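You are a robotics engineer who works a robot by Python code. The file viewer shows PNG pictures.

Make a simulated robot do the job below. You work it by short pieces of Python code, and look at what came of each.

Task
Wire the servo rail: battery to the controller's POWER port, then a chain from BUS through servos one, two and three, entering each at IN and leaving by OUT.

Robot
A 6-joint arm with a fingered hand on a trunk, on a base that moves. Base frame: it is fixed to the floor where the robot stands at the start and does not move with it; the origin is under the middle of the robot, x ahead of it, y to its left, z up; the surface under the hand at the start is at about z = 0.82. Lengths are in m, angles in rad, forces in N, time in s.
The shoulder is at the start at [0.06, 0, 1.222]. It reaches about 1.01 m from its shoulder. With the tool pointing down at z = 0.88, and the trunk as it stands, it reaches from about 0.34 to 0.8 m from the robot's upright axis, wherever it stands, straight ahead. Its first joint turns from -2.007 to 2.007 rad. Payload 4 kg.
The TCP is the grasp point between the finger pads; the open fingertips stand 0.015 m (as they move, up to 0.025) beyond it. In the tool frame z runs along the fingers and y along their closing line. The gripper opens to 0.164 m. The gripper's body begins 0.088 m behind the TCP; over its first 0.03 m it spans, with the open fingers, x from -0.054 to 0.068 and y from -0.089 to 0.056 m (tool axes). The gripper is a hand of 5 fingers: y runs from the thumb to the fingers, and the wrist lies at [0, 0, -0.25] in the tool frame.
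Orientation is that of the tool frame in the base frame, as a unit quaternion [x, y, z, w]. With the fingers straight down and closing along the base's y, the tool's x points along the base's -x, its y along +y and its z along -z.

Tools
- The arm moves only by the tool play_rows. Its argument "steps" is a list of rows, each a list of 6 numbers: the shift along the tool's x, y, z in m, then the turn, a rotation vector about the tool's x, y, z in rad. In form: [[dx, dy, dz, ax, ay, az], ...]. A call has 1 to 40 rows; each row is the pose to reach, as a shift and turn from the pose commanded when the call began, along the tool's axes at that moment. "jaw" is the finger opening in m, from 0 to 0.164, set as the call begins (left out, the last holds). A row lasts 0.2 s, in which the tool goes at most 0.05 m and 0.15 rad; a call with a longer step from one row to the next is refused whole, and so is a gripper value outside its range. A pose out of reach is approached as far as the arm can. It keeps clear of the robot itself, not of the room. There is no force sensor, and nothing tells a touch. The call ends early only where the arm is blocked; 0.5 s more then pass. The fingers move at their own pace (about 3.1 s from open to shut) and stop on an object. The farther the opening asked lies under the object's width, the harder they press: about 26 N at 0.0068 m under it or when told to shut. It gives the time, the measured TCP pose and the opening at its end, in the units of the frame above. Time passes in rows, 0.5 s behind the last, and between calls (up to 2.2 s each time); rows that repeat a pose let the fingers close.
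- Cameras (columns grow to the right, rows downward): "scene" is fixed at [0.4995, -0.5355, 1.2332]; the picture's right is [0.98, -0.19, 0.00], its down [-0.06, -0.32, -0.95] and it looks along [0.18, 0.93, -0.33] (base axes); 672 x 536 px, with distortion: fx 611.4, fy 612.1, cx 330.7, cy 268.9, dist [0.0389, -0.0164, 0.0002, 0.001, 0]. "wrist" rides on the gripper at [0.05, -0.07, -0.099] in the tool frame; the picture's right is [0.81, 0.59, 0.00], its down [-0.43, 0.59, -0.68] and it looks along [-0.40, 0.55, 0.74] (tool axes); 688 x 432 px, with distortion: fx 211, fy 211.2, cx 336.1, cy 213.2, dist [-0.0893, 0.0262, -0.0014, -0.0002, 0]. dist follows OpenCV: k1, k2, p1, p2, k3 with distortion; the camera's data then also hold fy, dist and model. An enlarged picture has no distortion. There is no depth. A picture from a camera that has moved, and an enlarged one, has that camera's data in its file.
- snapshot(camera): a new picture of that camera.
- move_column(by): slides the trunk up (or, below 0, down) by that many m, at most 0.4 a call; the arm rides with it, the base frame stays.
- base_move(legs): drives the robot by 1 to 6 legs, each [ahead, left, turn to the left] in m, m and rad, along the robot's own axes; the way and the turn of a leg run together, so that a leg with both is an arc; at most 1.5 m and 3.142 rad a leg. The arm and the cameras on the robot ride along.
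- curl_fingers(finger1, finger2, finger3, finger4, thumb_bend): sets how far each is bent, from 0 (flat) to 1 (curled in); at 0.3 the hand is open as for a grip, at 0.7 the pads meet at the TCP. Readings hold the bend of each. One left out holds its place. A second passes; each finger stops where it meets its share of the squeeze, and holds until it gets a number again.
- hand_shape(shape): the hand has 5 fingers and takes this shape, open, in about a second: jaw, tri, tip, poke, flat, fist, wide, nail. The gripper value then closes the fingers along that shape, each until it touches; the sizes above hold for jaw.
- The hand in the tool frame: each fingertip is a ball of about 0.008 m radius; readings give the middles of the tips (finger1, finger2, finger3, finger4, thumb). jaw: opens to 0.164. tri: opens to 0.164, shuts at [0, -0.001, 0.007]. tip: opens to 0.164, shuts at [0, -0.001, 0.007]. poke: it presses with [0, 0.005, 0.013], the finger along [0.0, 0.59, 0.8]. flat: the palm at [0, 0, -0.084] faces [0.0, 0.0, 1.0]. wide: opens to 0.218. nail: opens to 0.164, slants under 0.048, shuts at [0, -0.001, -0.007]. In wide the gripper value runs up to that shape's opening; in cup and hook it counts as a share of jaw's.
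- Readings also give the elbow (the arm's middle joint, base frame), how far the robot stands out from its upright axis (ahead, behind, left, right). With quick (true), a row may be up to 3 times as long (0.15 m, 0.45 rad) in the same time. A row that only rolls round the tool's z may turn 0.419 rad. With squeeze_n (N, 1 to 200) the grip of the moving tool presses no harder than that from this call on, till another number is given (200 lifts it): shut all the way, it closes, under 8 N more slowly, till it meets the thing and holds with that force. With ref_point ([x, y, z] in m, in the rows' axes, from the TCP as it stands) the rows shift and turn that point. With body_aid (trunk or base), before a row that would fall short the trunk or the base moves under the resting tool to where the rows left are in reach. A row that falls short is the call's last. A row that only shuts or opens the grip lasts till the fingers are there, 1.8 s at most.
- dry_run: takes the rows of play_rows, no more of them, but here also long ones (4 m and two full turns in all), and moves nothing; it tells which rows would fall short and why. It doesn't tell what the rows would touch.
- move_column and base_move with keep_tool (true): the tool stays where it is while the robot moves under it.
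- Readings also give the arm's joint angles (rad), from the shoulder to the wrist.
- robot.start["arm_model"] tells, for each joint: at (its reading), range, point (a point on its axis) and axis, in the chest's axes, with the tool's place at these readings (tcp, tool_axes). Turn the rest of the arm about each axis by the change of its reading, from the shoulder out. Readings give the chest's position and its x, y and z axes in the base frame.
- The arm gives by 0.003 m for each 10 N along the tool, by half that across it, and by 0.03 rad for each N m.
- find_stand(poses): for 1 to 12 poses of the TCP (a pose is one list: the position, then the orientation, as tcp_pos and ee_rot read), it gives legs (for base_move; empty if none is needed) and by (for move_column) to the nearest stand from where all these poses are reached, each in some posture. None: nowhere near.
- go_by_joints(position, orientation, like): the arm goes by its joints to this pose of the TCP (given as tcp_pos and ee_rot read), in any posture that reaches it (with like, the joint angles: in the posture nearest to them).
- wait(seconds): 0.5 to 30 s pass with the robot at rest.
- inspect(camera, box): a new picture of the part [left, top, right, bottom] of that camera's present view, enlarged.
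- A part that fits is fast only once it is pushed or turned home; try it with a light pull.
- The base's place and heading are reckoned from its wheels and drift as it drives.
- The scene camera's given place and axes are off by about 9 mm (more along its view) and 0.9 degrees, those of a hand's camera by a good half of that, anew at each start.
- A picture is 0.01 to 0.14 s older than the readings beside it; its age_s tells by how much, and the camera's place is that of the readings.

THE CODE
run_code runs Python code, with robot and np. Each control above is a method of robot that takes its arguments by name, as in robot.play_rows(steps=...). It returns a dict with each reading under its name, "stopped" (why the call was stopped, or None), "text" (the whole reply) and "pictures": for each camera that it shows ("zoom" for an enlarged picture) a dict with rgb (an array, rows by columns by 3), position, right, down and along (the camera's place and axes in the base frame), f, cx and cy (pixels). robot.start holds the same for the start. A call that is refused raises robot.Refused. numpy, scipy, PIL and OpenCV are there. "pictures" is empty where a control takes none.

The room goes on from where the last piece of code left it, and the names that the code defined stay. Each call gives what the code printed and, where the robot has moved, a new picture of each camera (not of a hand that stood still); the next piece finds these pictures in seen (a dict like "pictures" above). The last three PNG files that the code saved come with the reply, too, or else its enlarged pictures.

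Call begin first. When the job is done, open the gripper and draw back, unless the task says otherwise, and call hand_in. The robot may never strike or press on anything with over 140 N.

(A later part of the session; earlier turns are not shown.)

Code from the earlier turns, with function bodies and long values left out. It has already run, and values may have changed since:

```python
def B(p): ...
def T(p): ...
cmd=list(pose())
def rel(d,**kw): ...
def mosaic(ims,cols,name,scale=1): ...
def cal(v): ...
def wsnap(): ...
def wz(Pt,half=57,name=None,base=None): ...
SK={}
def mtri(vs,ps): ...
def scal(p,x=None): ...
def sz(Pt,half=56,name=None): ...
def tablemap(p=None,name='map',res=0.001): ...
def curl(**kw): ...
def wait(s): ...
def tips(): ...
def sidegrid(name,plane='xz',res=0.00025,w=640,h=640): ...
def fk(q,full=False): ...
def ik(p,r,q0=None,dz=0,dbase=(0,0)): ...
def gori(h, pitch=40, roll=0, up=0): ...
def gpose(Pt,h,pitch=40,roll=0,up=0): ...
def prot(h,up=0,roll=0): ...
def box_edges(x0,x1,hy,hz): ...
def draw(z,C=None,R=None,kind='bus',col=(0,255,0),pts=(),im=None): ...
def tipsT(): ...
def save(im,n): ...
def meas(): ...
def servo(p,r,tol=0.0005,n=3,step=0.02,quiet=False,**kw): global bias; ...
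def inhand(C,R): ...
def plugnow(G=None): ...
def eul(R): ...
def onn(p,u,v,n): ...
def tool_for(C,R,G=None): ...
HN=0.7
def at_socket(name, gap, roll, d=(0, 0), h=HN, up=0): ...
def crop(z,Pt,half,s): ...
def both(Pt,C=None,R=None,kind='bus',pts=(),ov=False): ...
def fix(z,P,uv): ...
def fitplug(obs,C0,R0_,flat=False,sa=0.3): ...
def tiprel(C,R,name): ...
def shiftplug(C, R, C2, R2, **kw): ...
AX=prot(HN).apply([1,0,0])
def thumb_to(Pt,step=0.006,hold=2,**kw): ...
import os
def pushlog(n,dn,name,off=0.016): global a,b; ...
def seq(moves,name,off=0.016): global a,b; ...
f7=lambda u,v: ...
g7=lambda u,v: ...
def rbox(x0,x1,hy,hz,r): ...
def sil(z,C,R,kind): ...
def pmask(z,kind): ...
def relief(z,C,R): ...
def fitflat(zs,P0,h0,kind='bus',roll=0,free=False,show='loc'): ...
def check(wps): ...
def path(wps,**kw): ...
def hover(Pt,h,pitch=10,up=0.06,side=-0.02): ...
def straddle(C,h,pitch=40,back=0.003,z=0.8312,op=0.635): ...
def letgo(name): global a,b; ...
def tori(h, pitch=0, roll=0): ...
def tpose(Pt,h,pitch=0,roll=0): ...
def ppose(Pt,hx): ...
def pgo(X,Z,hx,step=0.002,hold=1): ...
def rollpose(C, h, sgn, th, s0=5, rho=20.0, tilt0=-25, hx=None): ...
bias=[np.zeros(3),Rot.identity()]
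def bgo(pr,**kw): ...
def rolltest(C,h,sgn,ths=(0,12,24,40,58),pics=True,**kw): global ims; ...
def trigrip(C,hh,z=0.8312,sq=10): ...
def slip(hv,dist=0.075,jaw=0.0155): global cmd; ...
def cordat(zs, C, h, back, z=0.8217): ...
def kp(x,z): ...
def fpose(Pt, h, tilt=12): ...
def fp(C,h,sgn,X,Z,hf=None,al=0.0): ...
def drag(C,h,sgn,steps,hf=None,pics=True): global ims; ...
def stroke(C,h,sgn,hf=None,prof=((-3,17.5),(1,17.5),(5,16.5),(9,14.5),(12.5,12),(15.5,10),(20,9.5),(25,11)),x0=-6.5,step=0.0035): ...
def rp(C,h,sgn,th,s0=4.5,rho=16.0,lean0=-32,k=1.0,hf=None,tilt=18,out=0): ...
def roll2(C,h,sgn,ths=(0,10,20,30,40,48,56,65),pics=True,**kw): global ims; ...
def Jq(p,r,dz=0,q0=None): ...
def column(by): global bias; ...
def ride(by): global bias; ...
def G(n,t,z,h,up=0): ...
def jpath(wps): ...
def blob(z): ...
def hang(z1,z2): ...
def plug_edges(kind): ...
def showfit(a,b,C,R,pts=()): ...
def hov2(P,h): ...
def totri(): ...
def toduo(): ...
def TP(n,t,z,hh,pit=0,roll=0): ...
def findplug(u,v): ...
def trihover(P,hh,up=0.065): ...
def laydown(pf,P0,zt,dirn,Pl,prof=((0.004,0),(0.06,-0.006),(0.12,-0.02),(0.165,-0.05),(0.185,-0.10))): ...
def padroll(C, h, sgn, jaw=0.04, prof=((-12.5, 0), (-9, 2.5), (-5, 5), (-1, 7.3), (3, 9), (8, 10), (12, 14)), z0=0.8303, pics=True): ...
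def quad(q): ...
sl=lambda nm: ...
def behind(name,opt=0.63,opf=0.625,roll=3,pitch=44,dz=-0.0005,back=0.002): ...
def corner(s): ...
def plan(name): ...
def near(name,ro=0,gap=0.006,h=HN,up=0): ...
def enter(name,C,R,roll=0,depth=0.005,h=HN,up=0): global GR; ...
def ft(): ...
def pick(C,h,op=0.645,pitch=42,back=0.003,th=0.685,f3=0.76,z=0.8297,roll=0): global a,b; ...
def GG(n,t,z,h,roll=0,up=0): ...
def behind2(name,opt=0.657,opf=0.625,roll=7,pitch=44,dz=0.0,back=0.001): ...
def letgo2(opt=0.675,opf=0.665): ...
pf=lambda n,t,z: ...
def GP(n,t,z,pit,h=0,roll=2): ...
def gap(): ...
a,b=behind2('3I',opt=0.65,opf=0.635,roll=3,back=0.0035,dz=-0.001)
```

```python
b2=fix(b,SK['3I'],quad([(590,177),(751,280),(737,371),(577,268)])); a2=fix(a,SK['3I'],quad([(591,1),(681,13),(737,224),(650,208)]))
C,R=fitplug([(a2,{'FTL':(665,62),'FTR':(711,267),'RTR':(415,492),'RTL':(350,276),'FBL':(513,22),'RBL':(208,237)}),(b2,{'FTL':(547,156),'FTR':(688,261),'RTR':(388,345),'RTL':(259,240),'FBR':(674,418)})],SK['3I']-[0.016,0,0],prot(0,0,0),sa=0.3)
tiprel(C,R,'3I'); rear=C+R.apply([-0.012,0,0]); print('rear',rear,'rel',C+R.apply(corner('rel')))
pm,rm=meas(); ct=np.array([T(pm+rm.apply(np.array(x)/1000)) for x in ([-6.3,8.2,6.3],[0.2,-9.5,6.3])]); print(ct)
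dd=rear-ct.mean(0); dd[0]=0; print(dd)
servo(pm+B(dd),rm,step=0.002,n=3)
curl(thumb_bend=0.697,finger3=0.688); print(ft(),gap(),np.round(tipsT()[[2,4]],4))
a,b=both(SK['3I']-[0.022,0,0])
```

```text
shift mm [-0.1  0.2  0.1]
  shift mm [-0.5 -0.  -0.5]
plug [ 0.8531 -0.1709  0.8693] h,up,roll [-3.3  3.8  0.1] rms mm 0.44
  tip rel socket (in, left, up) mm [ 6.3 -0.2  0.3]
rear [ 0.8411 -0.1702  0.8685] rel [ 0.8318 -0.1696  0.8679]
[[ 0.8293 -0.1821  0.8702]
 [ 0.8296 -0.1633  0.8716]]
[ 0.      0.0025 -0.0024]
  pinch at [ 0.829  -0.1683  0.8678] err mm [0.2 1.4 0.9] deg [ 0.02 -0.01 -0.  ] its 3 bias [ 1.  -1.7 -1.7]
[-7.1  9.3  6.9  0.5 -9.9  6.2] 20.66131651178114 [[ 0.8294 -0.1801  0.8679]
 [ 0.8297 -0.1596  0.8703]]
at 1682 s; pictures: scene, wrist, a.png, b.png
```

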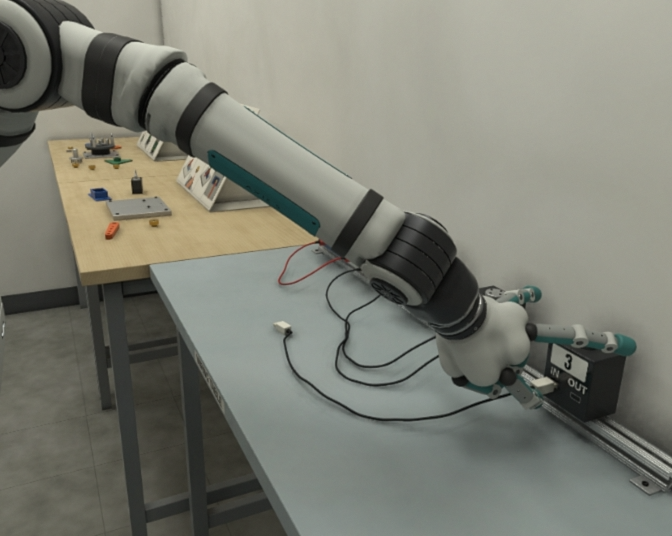

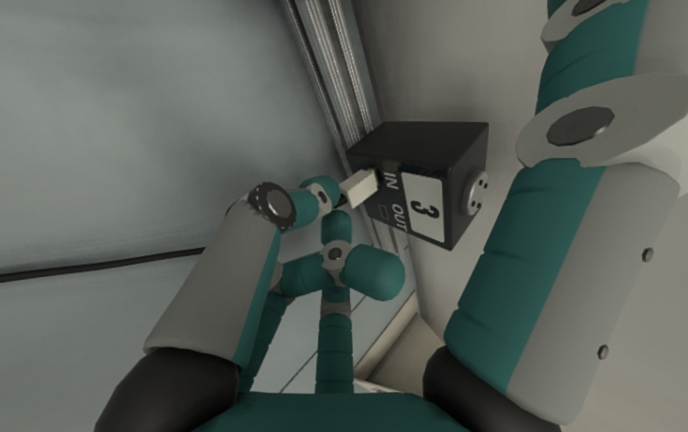

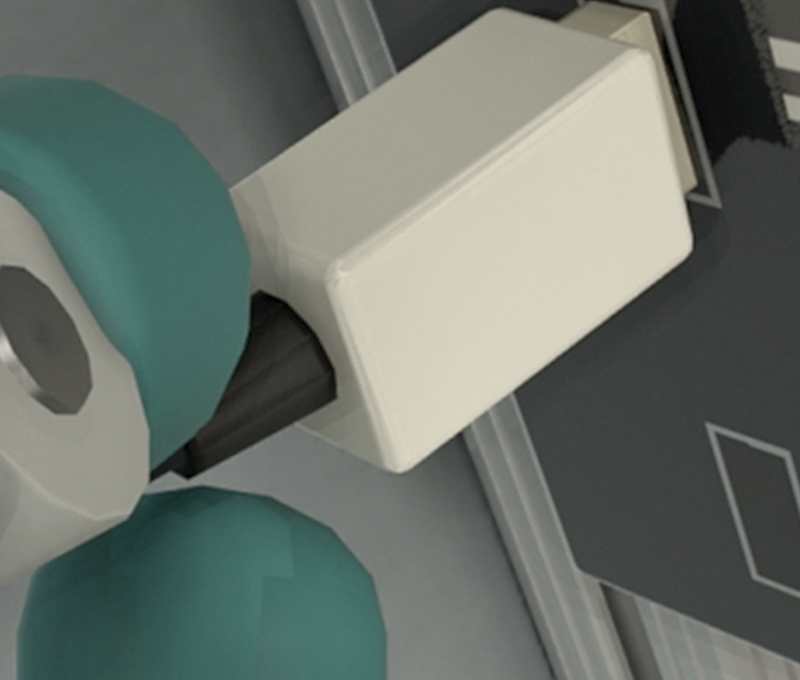

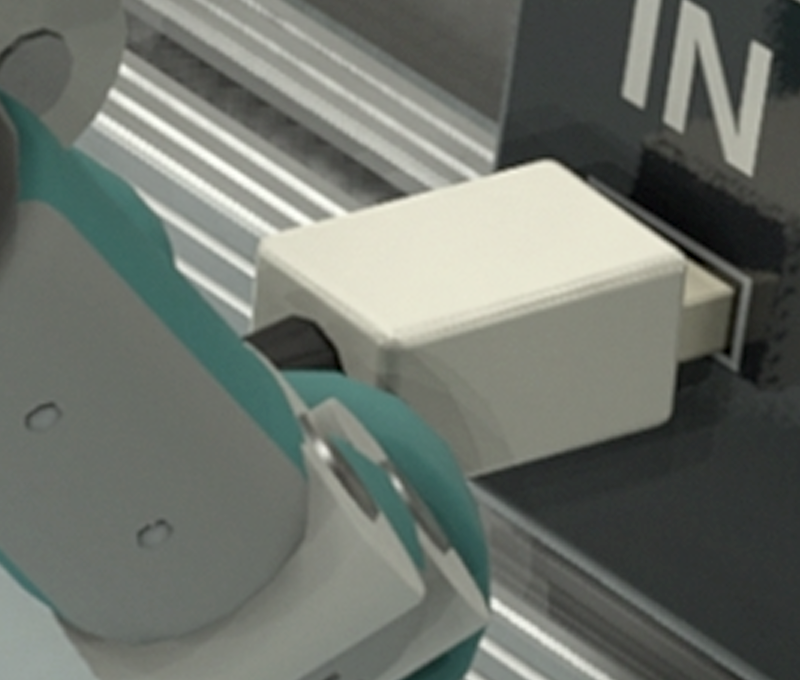

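```python
curl(thumb_bend=0.70,finger3=0.70); print(ft(),gap())
seq([(4,-0.7,0),(2,-0.8,0.3)],'3I',0.018); print(gap(),np.round(tipsT()[[2,4]],4))
```

```text
[-4.6  8.1  7.4 -0.7 -7.5  7.2] 16.08135566424672
0 err [-0.6  0.5 -0.5] tips [-5.1  9.9  8.5 -0.1 -6.8  7.1]
1 err [-1.6  0.7  0.1] tips [-5.  10.5  7.1  0.9 -6.7  5.1]
18.293441447688295 [[ 0.8348 -0.1824  0.8689]
 [ 0.8335 -0.1644  0.8714]]
at 1686 s; pictures: scene, wrist, m.png
```

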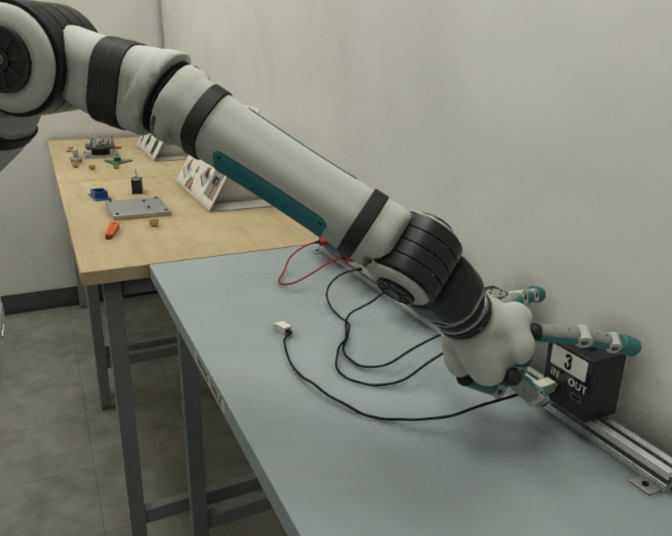

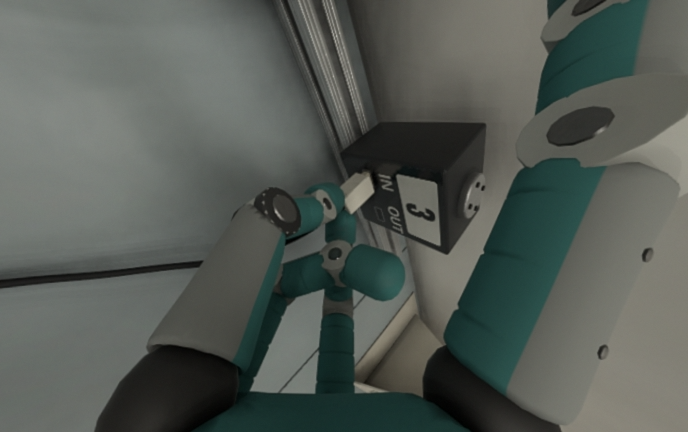

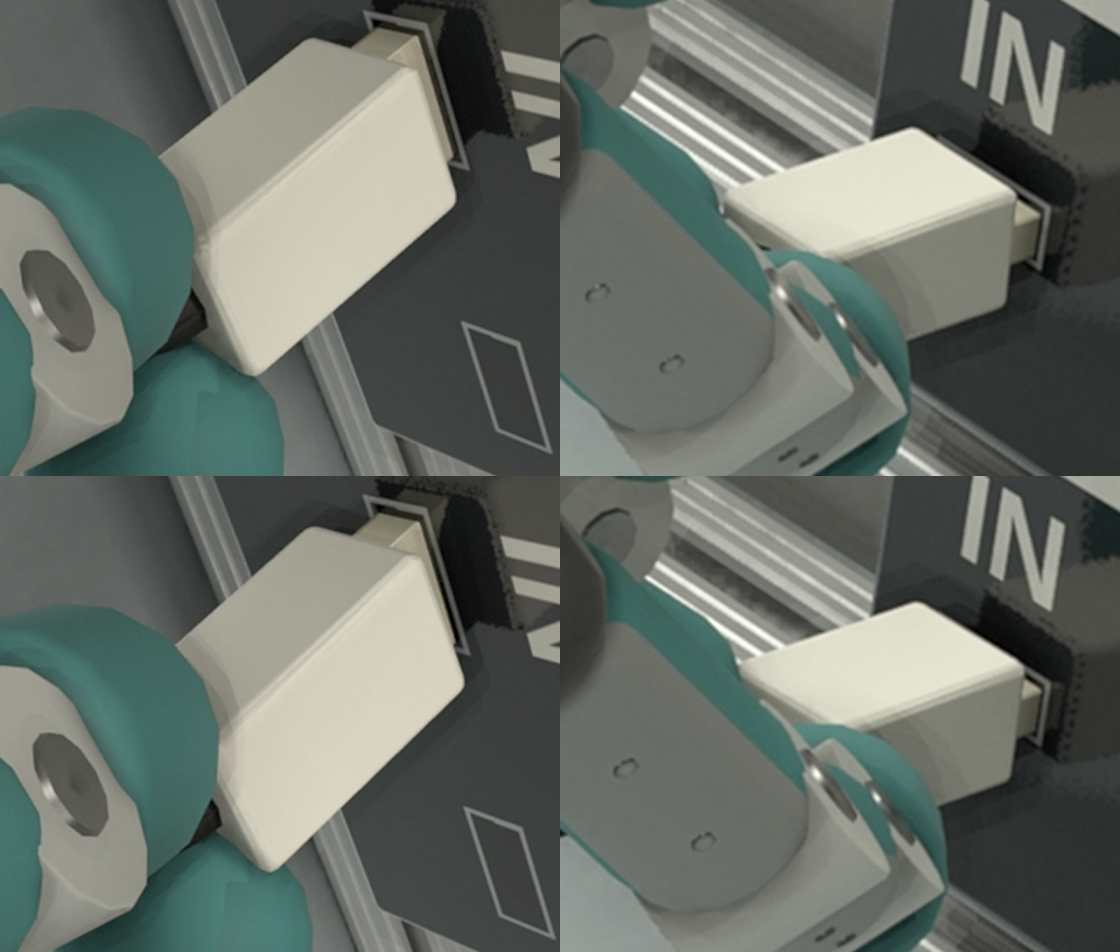

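```python
curl(thumb_bend=0.70,finger3=0.725); print(ft(),gap())
seq([(2.5,0.3,0),(2,0,0)],'3I',0.018); print(gap(),np.round(tipsT()[[2,4]],4))
```

```text
[-5.6  6.2  6.2  0.3 -9.4  7.2] 16.7083811304387
0 err [-2.4 -2.   4.7] tips [-5.4 -0.4  4.3  0.2 -9.8  7.8]
1 err [-4.2 -0.5  4.6] tips [-6.4  1.5  5.1 -0.1 -6.7  7. ]
10.513800454640558 [[ 0.833  -0.1751  0.8728]
 [ 0.8367 -0.1653  0.8742]]
at 1690 s; pictures: scene, wrist, m.png
```

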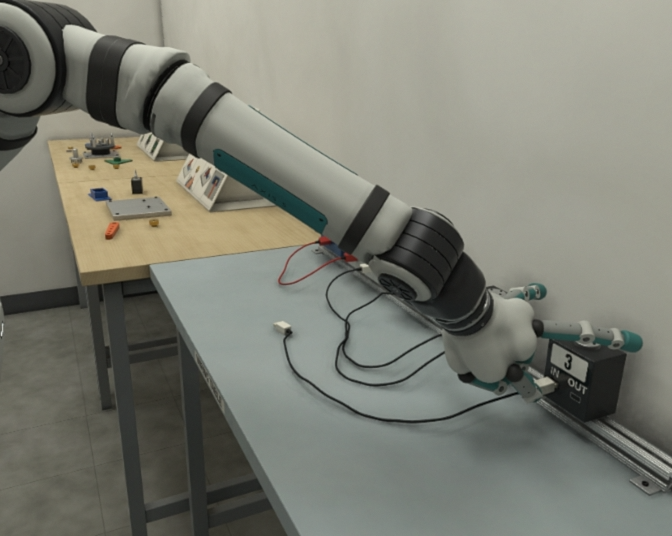

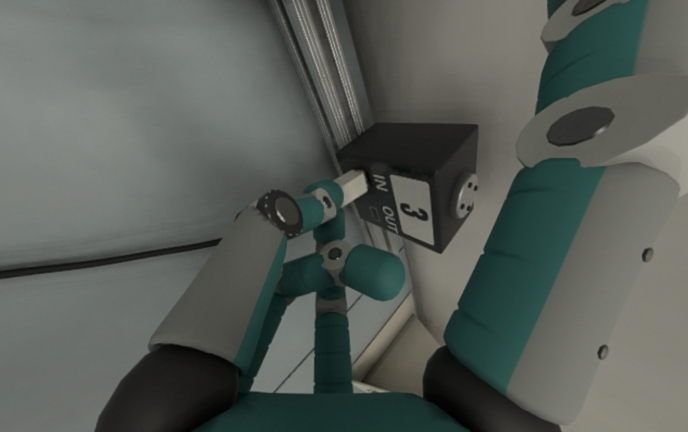

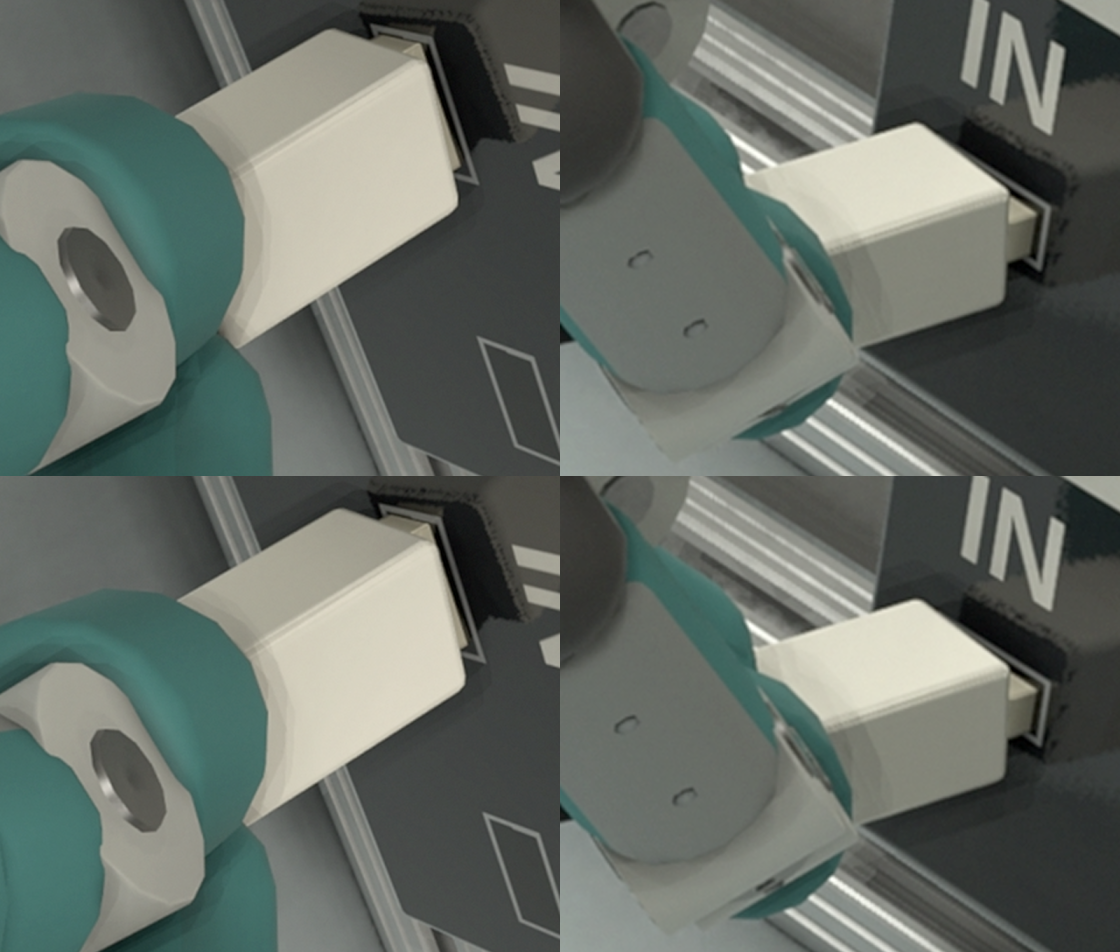

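```python
rel([-0.003,0,0.002],step=0.002,hold=0,quiet=True)
curl(thumb_bend=0.67,finger3=0.66); print(ft())
rel([-0.005,0,0],step=0.002,hold=1,quiet=True)
servo(*gpose(SK['3I']+AX*(-0.040)+[0,0.001,-0.003],HN,44,0),step=0.002,n=3)
print(np.round(tipsT()[[2,4]],4))
a,b=both(SK['3I']-[0.022,0,0])
```

```text
[-11.2  12.1   7.   -0.9 -15.2   7. ]
  pinch at [ 0.8286 -0.1713  0.867 ] err mm [-0.   0.3 -0.5] deg [-0.02  0.17  0.1 ] its 2 bias [ 0.2 -1.2 -1.8]
[[ 0.8278 -0.1861  0.8678]
 [ 0.8286 -0.1576  0.868 ]]
at 1695 s; pictures: scene, wrist, a.png, b.png
```

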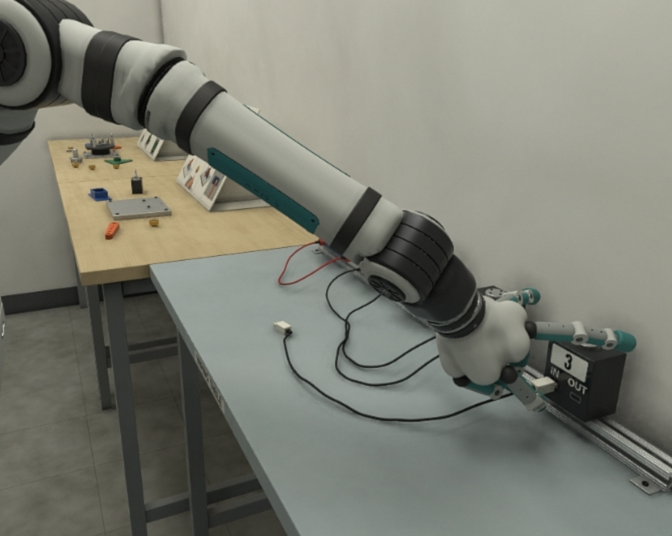

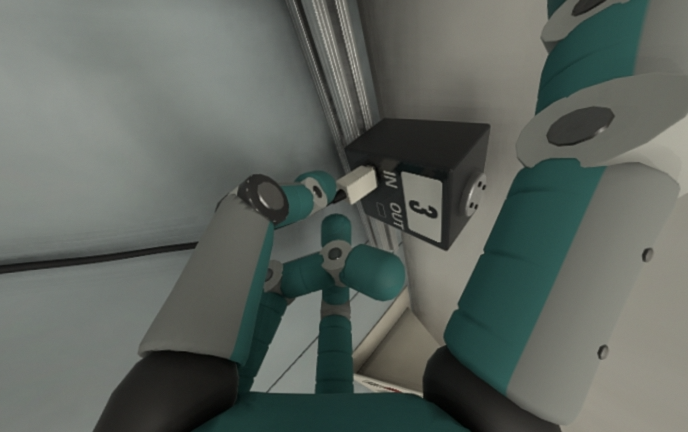

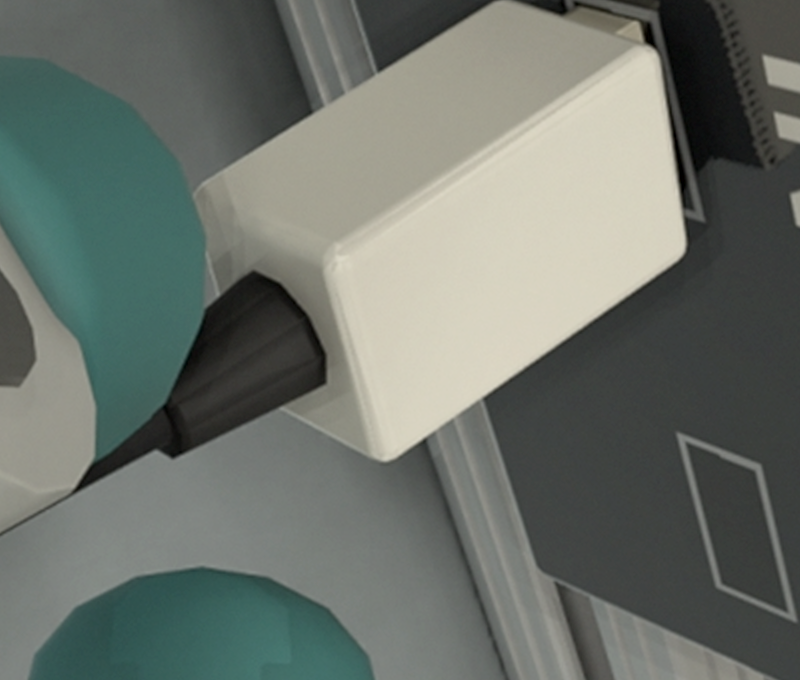

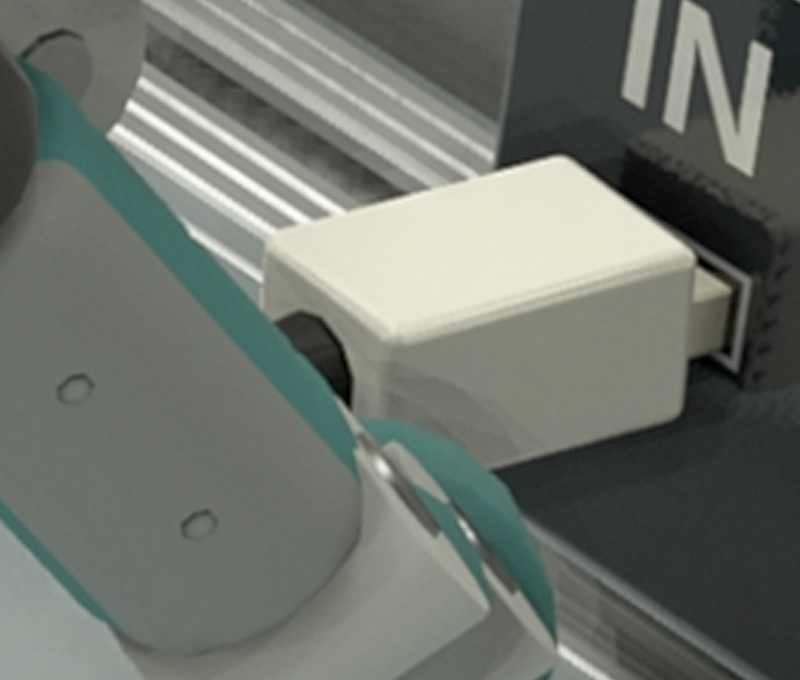

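```python
curl(thumb_bend=0.695,finger3=0.70); print(ft(),gap())
ims=[]
for d in [(4,0,0),(2.5,-0.5,0),(2,-0.5,0),(2,0,0)]:
    rel(prot(HN).apply(np.array(d)/1000),step=0.001,hold=2,quiet=True)
    pm,rm=meas(); e=T(pm-cmd[0]-bias[0])*1000; print(np.round(e,1),ft(),round(gap(),1),np.round(tipsT()[[2,4]].ravel(),4))
    a,b=both(SK['3I']-[0.018,0,0]); ims+=[a['rgb'],b['rgb']]
    if abs(e[2])>2.8 or gap()<14.5 or gap()>21.5: break
os.remove('a.png');os.remove('b.png'); mosaic(ims,4,'m',0.45)
```

```text
[ -4.8   6.6   6.2   0.2 -12.    6.8] 19.269665279915998
[-1.7 -1.   0.1] [-5.3  9.8  7.7  0.2 -8.   5.8] 18.7 [ 0.833  -0.1833  0.8685  0.8312 -0.1647  0.8697]
[-0.1  0.1  1.2] [-6.3  9.   9.  -0.3 -7.2  6.8] 17.4 [ 0.8365 -0.1832  0.8685  0.8352 -0.166   0.8705]
[-2.2 -0.5  0.2] [ -2.6   6.3   4.6   0.2 -13.    7.9] 19.8 [ 0.837  -0.1795  0.8715  0.8367 -0.1603  0.8668]
[-1.9  0.9  2. ] [-6.   7.8  7.8 -0.4 -8.9  5.5] 17.8 [ 0.8382 -0.1811  0.8702  0.8366 -0.1635  0.872 ]
at 1702 s; pictures: scene, wrist, m.png
```

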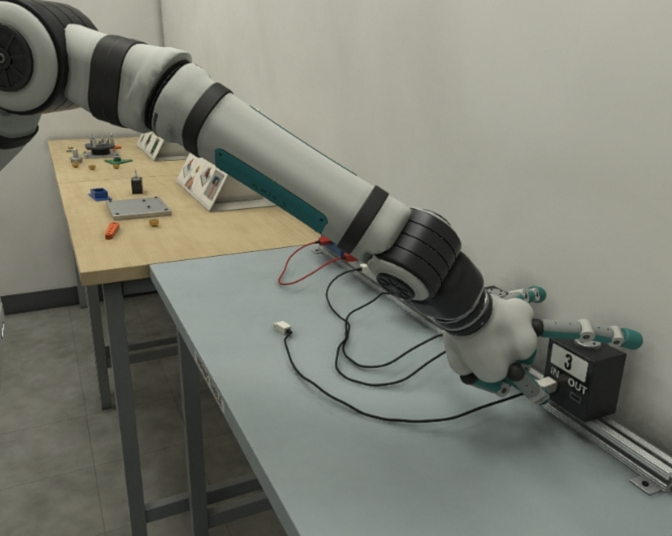

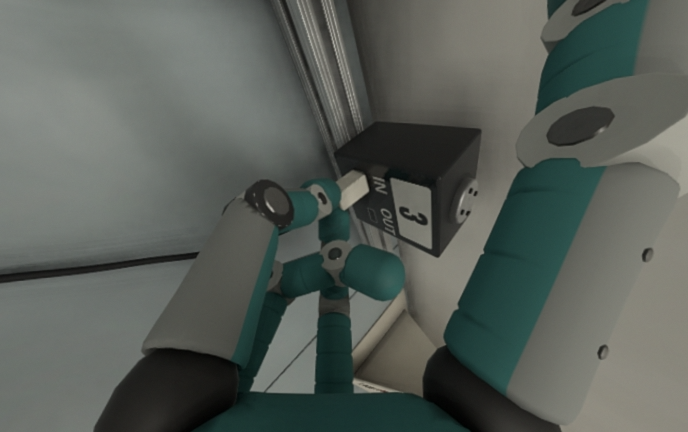

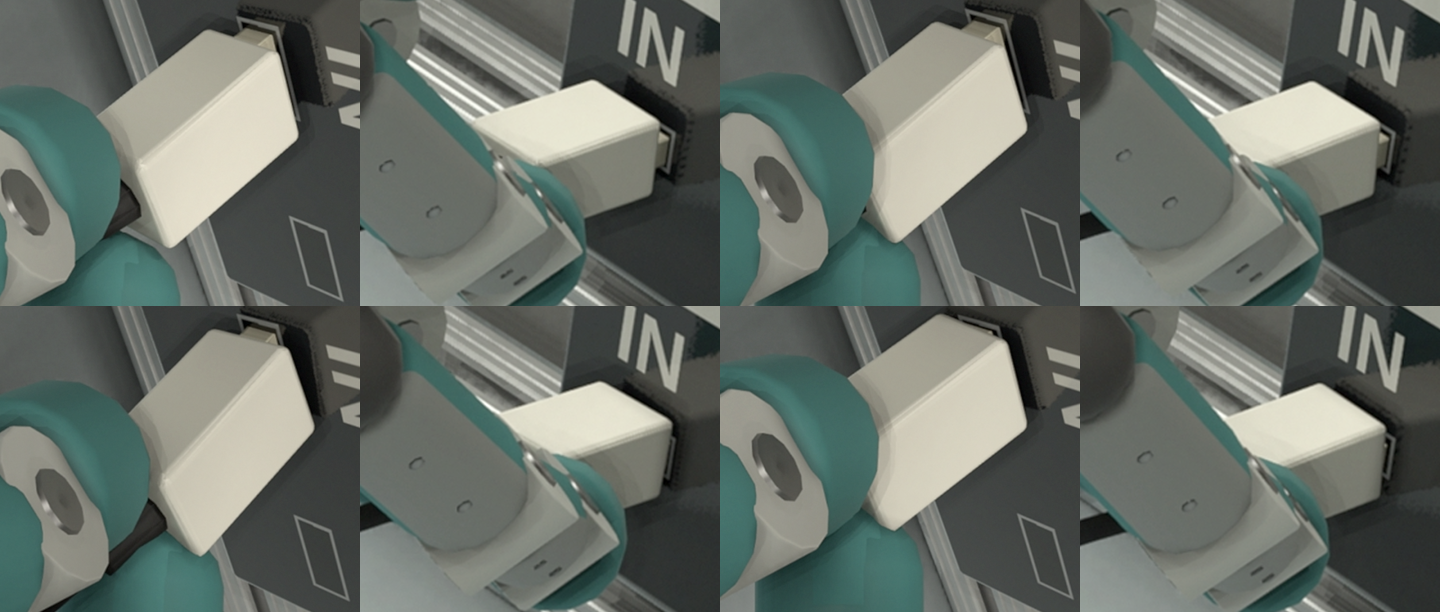

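```python
seq([(2,0,-0.5)],'3I',0.016); print(gap(),np.round(tipsT()[[2,4]],4))
```

```text
0 err [1.1 0.3 0.7] tips [ -4.2  10.3   8.3   0.2 -14.6   8.3]
25.28576674732249 [[ 0.8451 -0.184   0.8698]
 [ 0.8423 -0.159   0.8673]]
at 1703 s; pictures: scene, wrist, a.png, b.png
```

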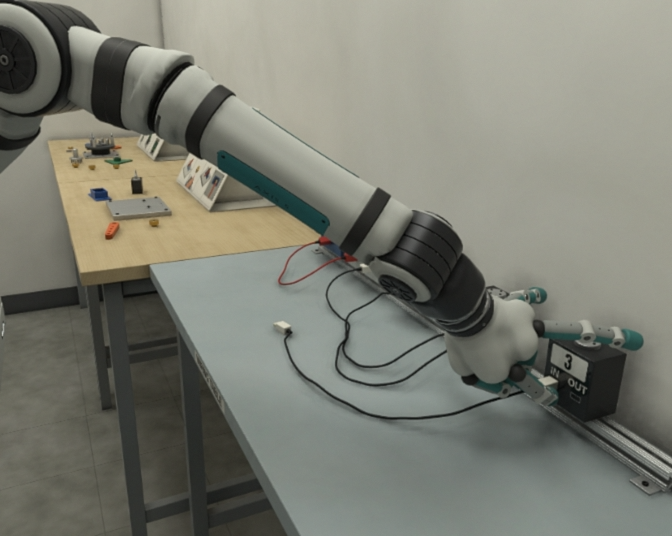

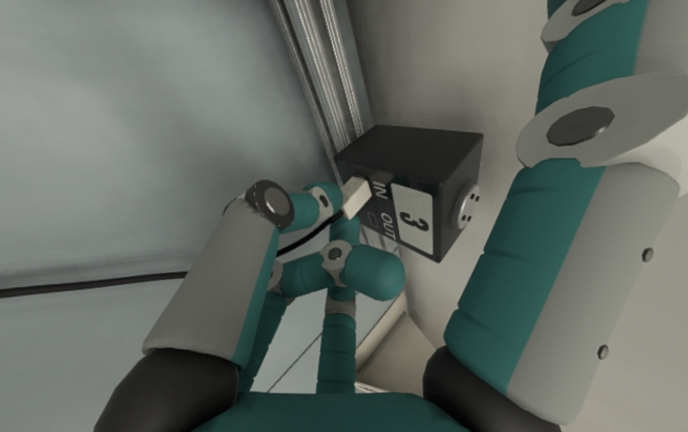

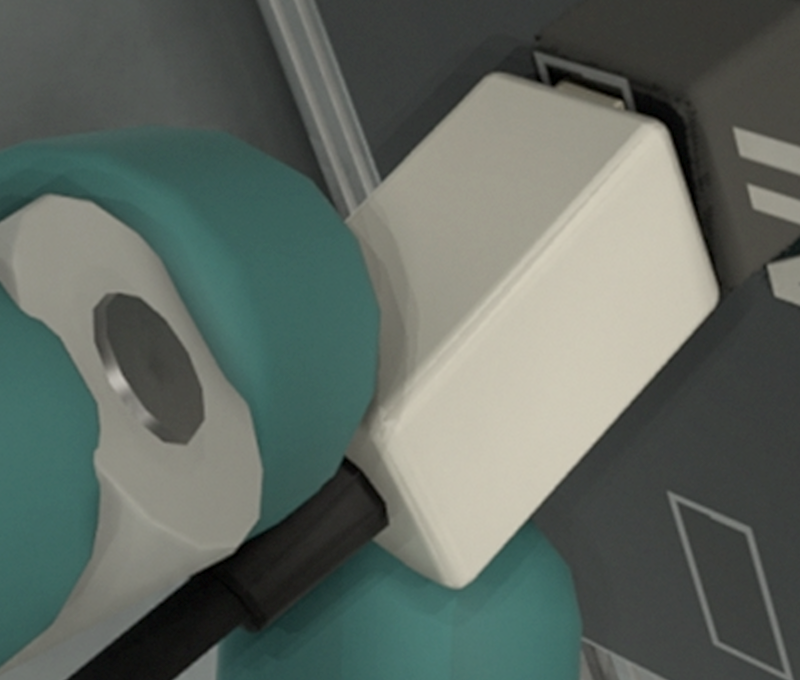

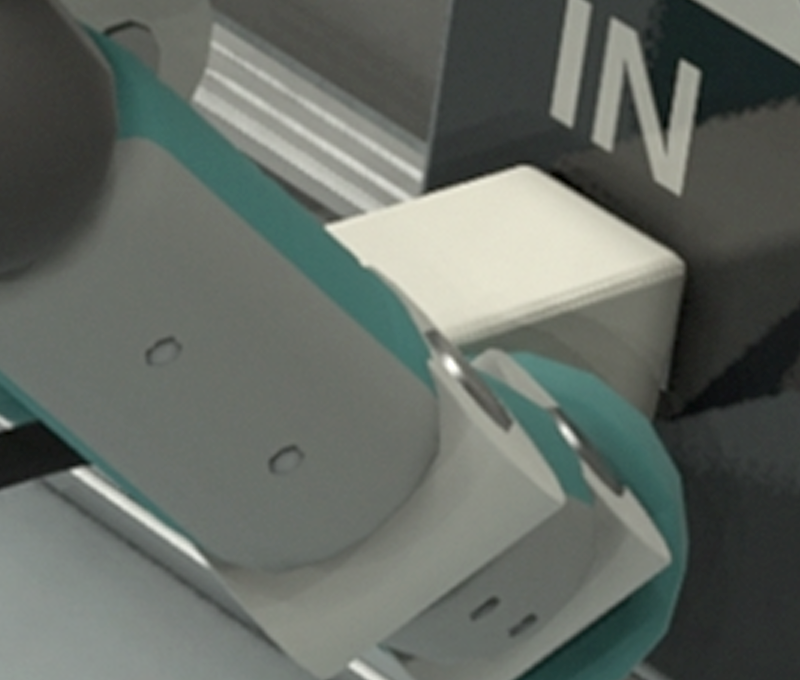

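```python
curl(thumb_bend=0.66,finger3=0.65); print(ft())
rel([-0.009,0,0],step=0.002,hold=1,quiet=True)
servo(*gpose(SK['3I']+AX*(-0.0365)+[0,0,-0.002],HN,44,0),step=0.002,n=3)
print(np.round(tipsT()[[2,4]],4))
a,b=both(SK['3I']-[0.018,0,0])
```

```text
[-11.1  15.3   7.4  -0.2 -16.    5.4]
  pinch at [ 0.832  -0.1721  0.868 ] err mm [-0.2  0.4 -0.6] deg [-0.04 -0.14  0.13] its 3 bias [ 1.4 -1.2 -0.5]
[[ 0.8314 -0.1906  0.867 ]
 [ 0.83   -0.1575  0.8689]]
at 1708 s; pictures: scene, wrist, a.png, b.png
```

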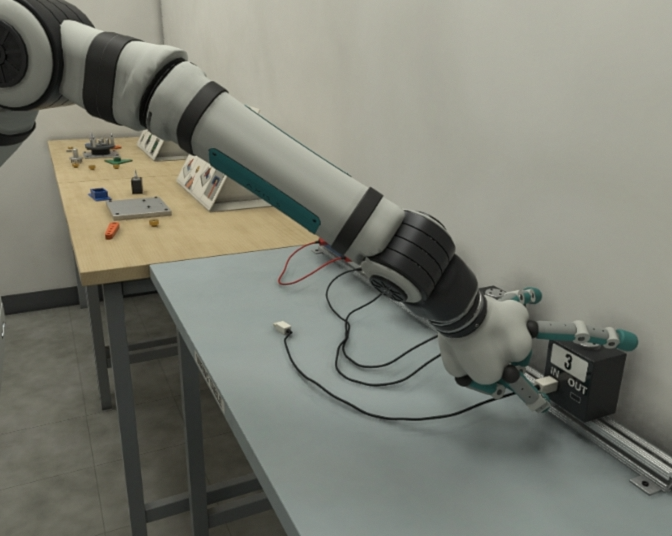

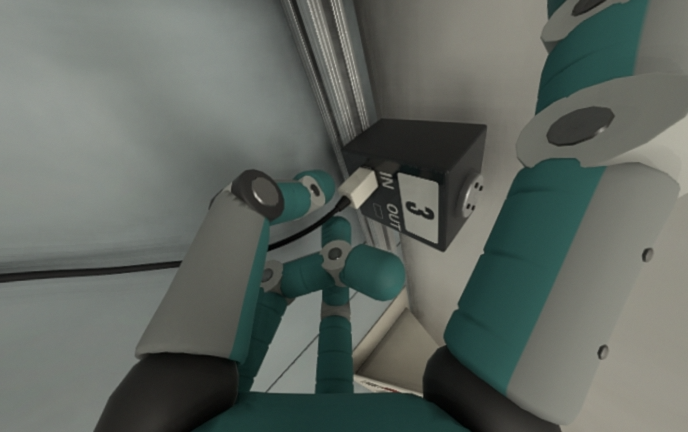

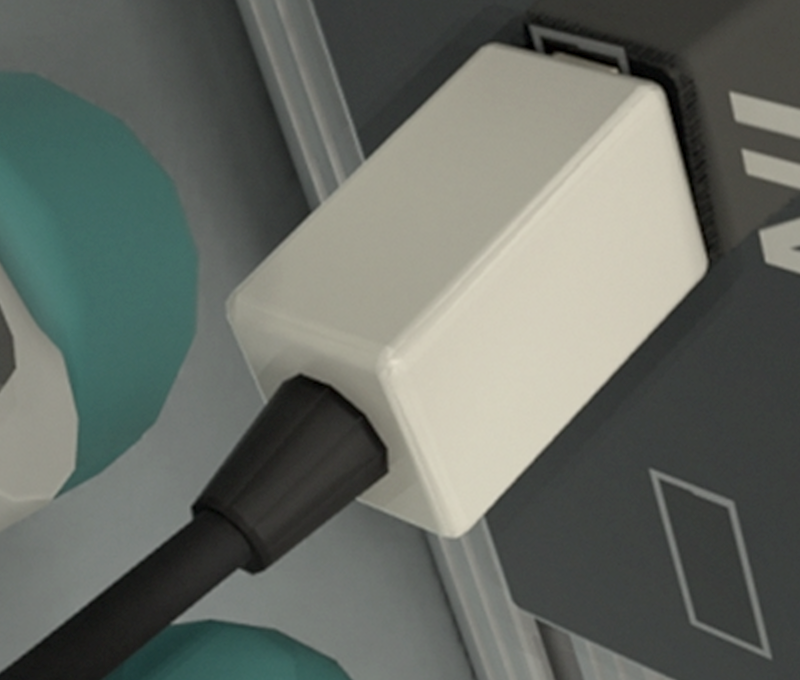

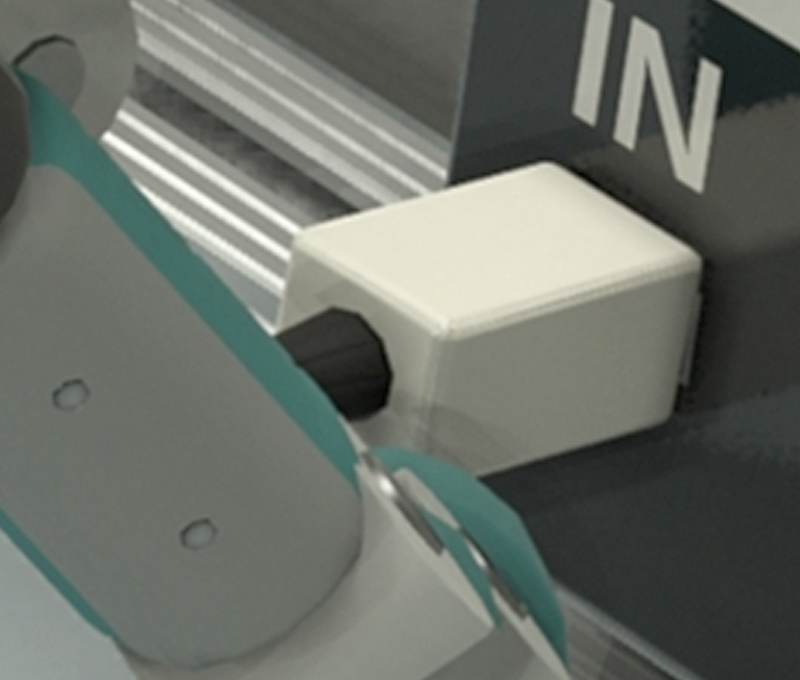

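```python
b2=fix(b,SK['3I'],quad([(542,194),(701,296),(687,386),(529,283)]))
C,R=fitplug([(a,{'FTL':(657,82),'FTR':(711,265),'RTR':(456,543),'RTL':(388,358),'FBL':(490,40),'RBL':(223,305)}),(b2,{'FTL':(546,158),'FTR':(705,258),'RTR':(443,331),'RTL':(297,233),'FBR':(672,417)})],SK['3I']-[0.013,0,0],prot(0,0,0),sa=0.3)
tiprel(C,R,'3I'); rear=C+R.apply([-0.012,0,0]); print('rear',rear)
pm,rm=meas(); ct=np.array([T(pm+rm.apply(np.array(x)/1000)) for x in ([-5,6.8,6.3],[0.2,-9,6.3])]); print(ct)
dd=rear-[0,0,0.001]-ct.mean(0); dd[0]=0; print(dd)
servo(pm+B(dd),rm,step=0.002,n=3)
curl(thumb_bend=0.70,finger3=0.70); print(ft(),gap())
curl(thumb_bend=0.70,finger3=0.72); print(ft(),gap())
def push(name,moves,off=0.018,zlim=2.8,elim=5.2):
    global a,b
    ims=[]
    for d in moves:
        rel(prot(HN).apply(np.array(d)/1000),step=0.001,hold=2,quiet=True)
        pm,rm=meas(); e=T(pm-cmd[0]-bias[0])*1000; print(np.round(e,1),ft(),round(gap(),1),np.round(tipsT()[[2,4]].ravel(),4))
        a,b=both(SK[name]-[off,0,0]); ims+=[a['rgb'],b['rgb']]
        if abs(e[2])>zlim or gap()>21.5 or e[0]<-elim or ft()[0]>-1: break
    mosaic(ims,4,'m',0.45)
push('3I',[(4,0,0),(2,0.5,0),(1.5,0.3,0),(1.5,0,0)])
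```

```text
shift mm [-0.1  0.2  0.1]
plug [ 0.8569 -0.1725  0.8707] h,up,roll [ 3.8 -1.5  0.7] rms mm 0.42
  tip rel socket (in, left, up) mm [10.2  0.9 -0.4]
rear [ 0.8449 -0.1733  0.871 ]
[[ 0.8331 -0.1801  0.8699]
 [ 0.8329 -0.1635  0.87  ]]
[ 0.     -0.0015  0.0001]
  pinch at [ 0.8322 -0.173   0.8684] err mm [0.2 0.6 0.3] deg [-0.06  0.01  0.01] its 3 bias [ 1.4 -1.6 -1.1]
[-5.5  6.8  6.7  0.  -8.9  7. ] 16.63820903823485
[-4.2  6.1  5.3  0.  -8.9  7. ] 15.669396925217
[-1.7  0.4 -0.1] [-3.8  4.7  4.9  0.2 -9.4  6.7] 14.8 [ 0.8345 -0.179   0.8709  0.8352 -0.1643  0.8694]
[-2.1  0.5 -1. ] [-3.8  4.7  4.9 -0.3 -8.8  6.6] 14.0 [ 0.8358 -0.1789  0.8708  0.8361 -0.1649  0.8691]
[-3.2  0.4 -1.1] [-4.   4.4  5.3 -0.2 -9.3  7.8] 14.4 [ 0.8362 -0.1784  0.8702  0.8373 -0.1642  0.8681]
[-3.3 -0.3 -0.2] [-4.1  5.3  4.7  0.1 -9.3  6. ] 15.2 [ 0.8379 -0.1798  0.871   0.8383 -0.1646  0.8698]
at 1718 s; pictures: scene, wrist, a.png, b.png, m.png
```

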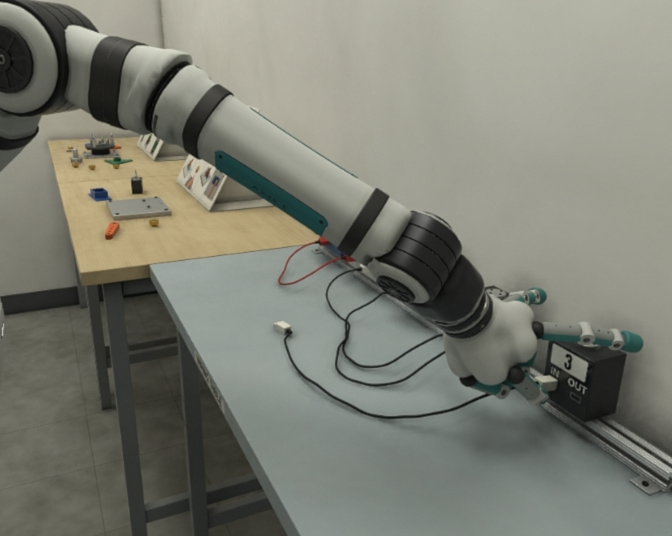

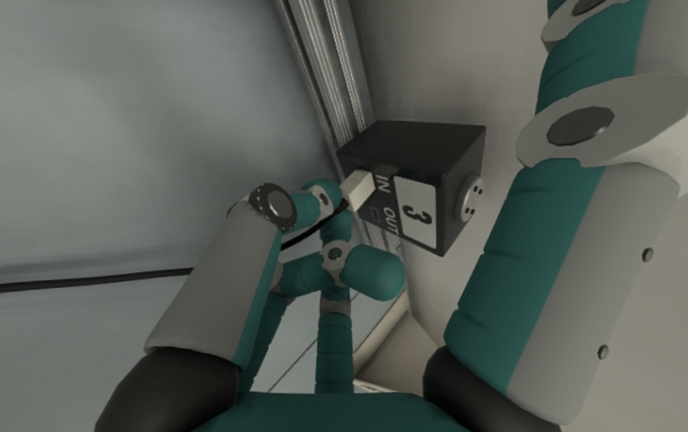

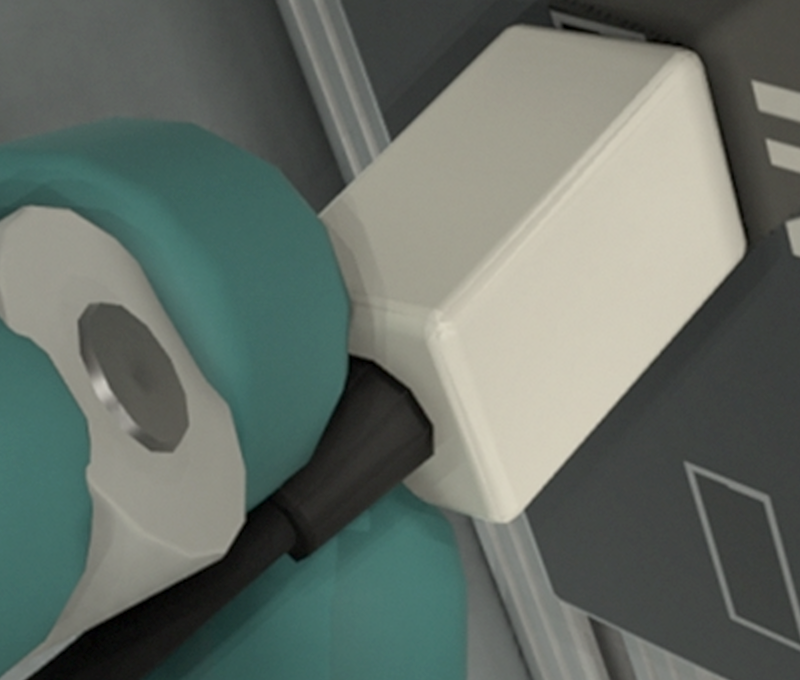

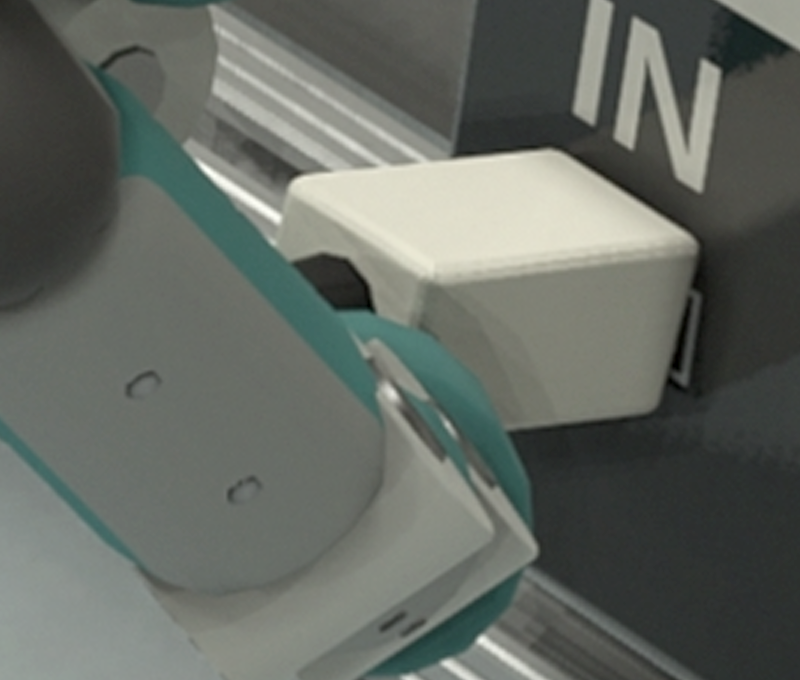

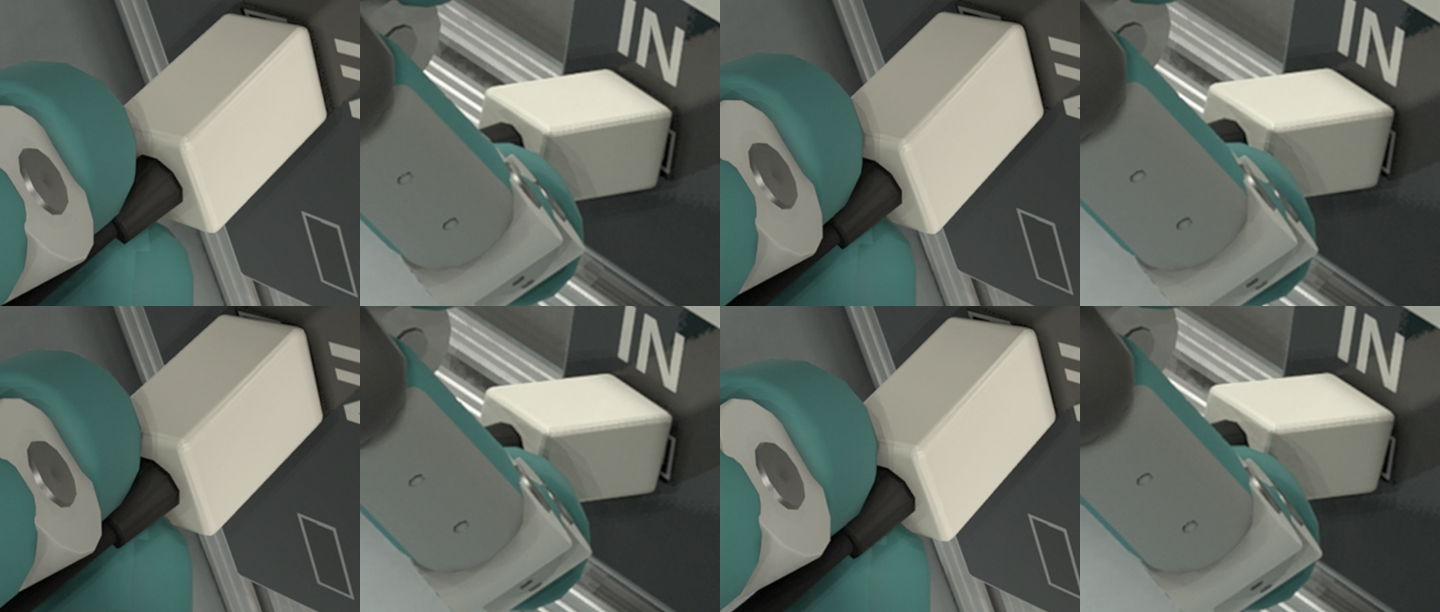

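```python
push('3I',[(0.3,0.3,-1.5),(0.5,0.3,-1.3),(0.7,0,-0.8)],zlim=3.5)
```

```text
[-4.5 -0.1 -0.4] [-4.1  5.3  4.7 -0.1 -9.4  7.5] 15.5 [ 0.8366 -0.1789  0.8694  0.8378 -0.1636  0.867 ]
[-5.3 -0.4 -0.7] [-3.9  5.8  5.7 -0.1 -7.3  8.2] 13.9 [ 0.8375 -0.1799  0.867   0.8387 -0.1662  0.865 ]
at 1720 s; pictures: scene, wrist, a.png, b.png, m.png
```

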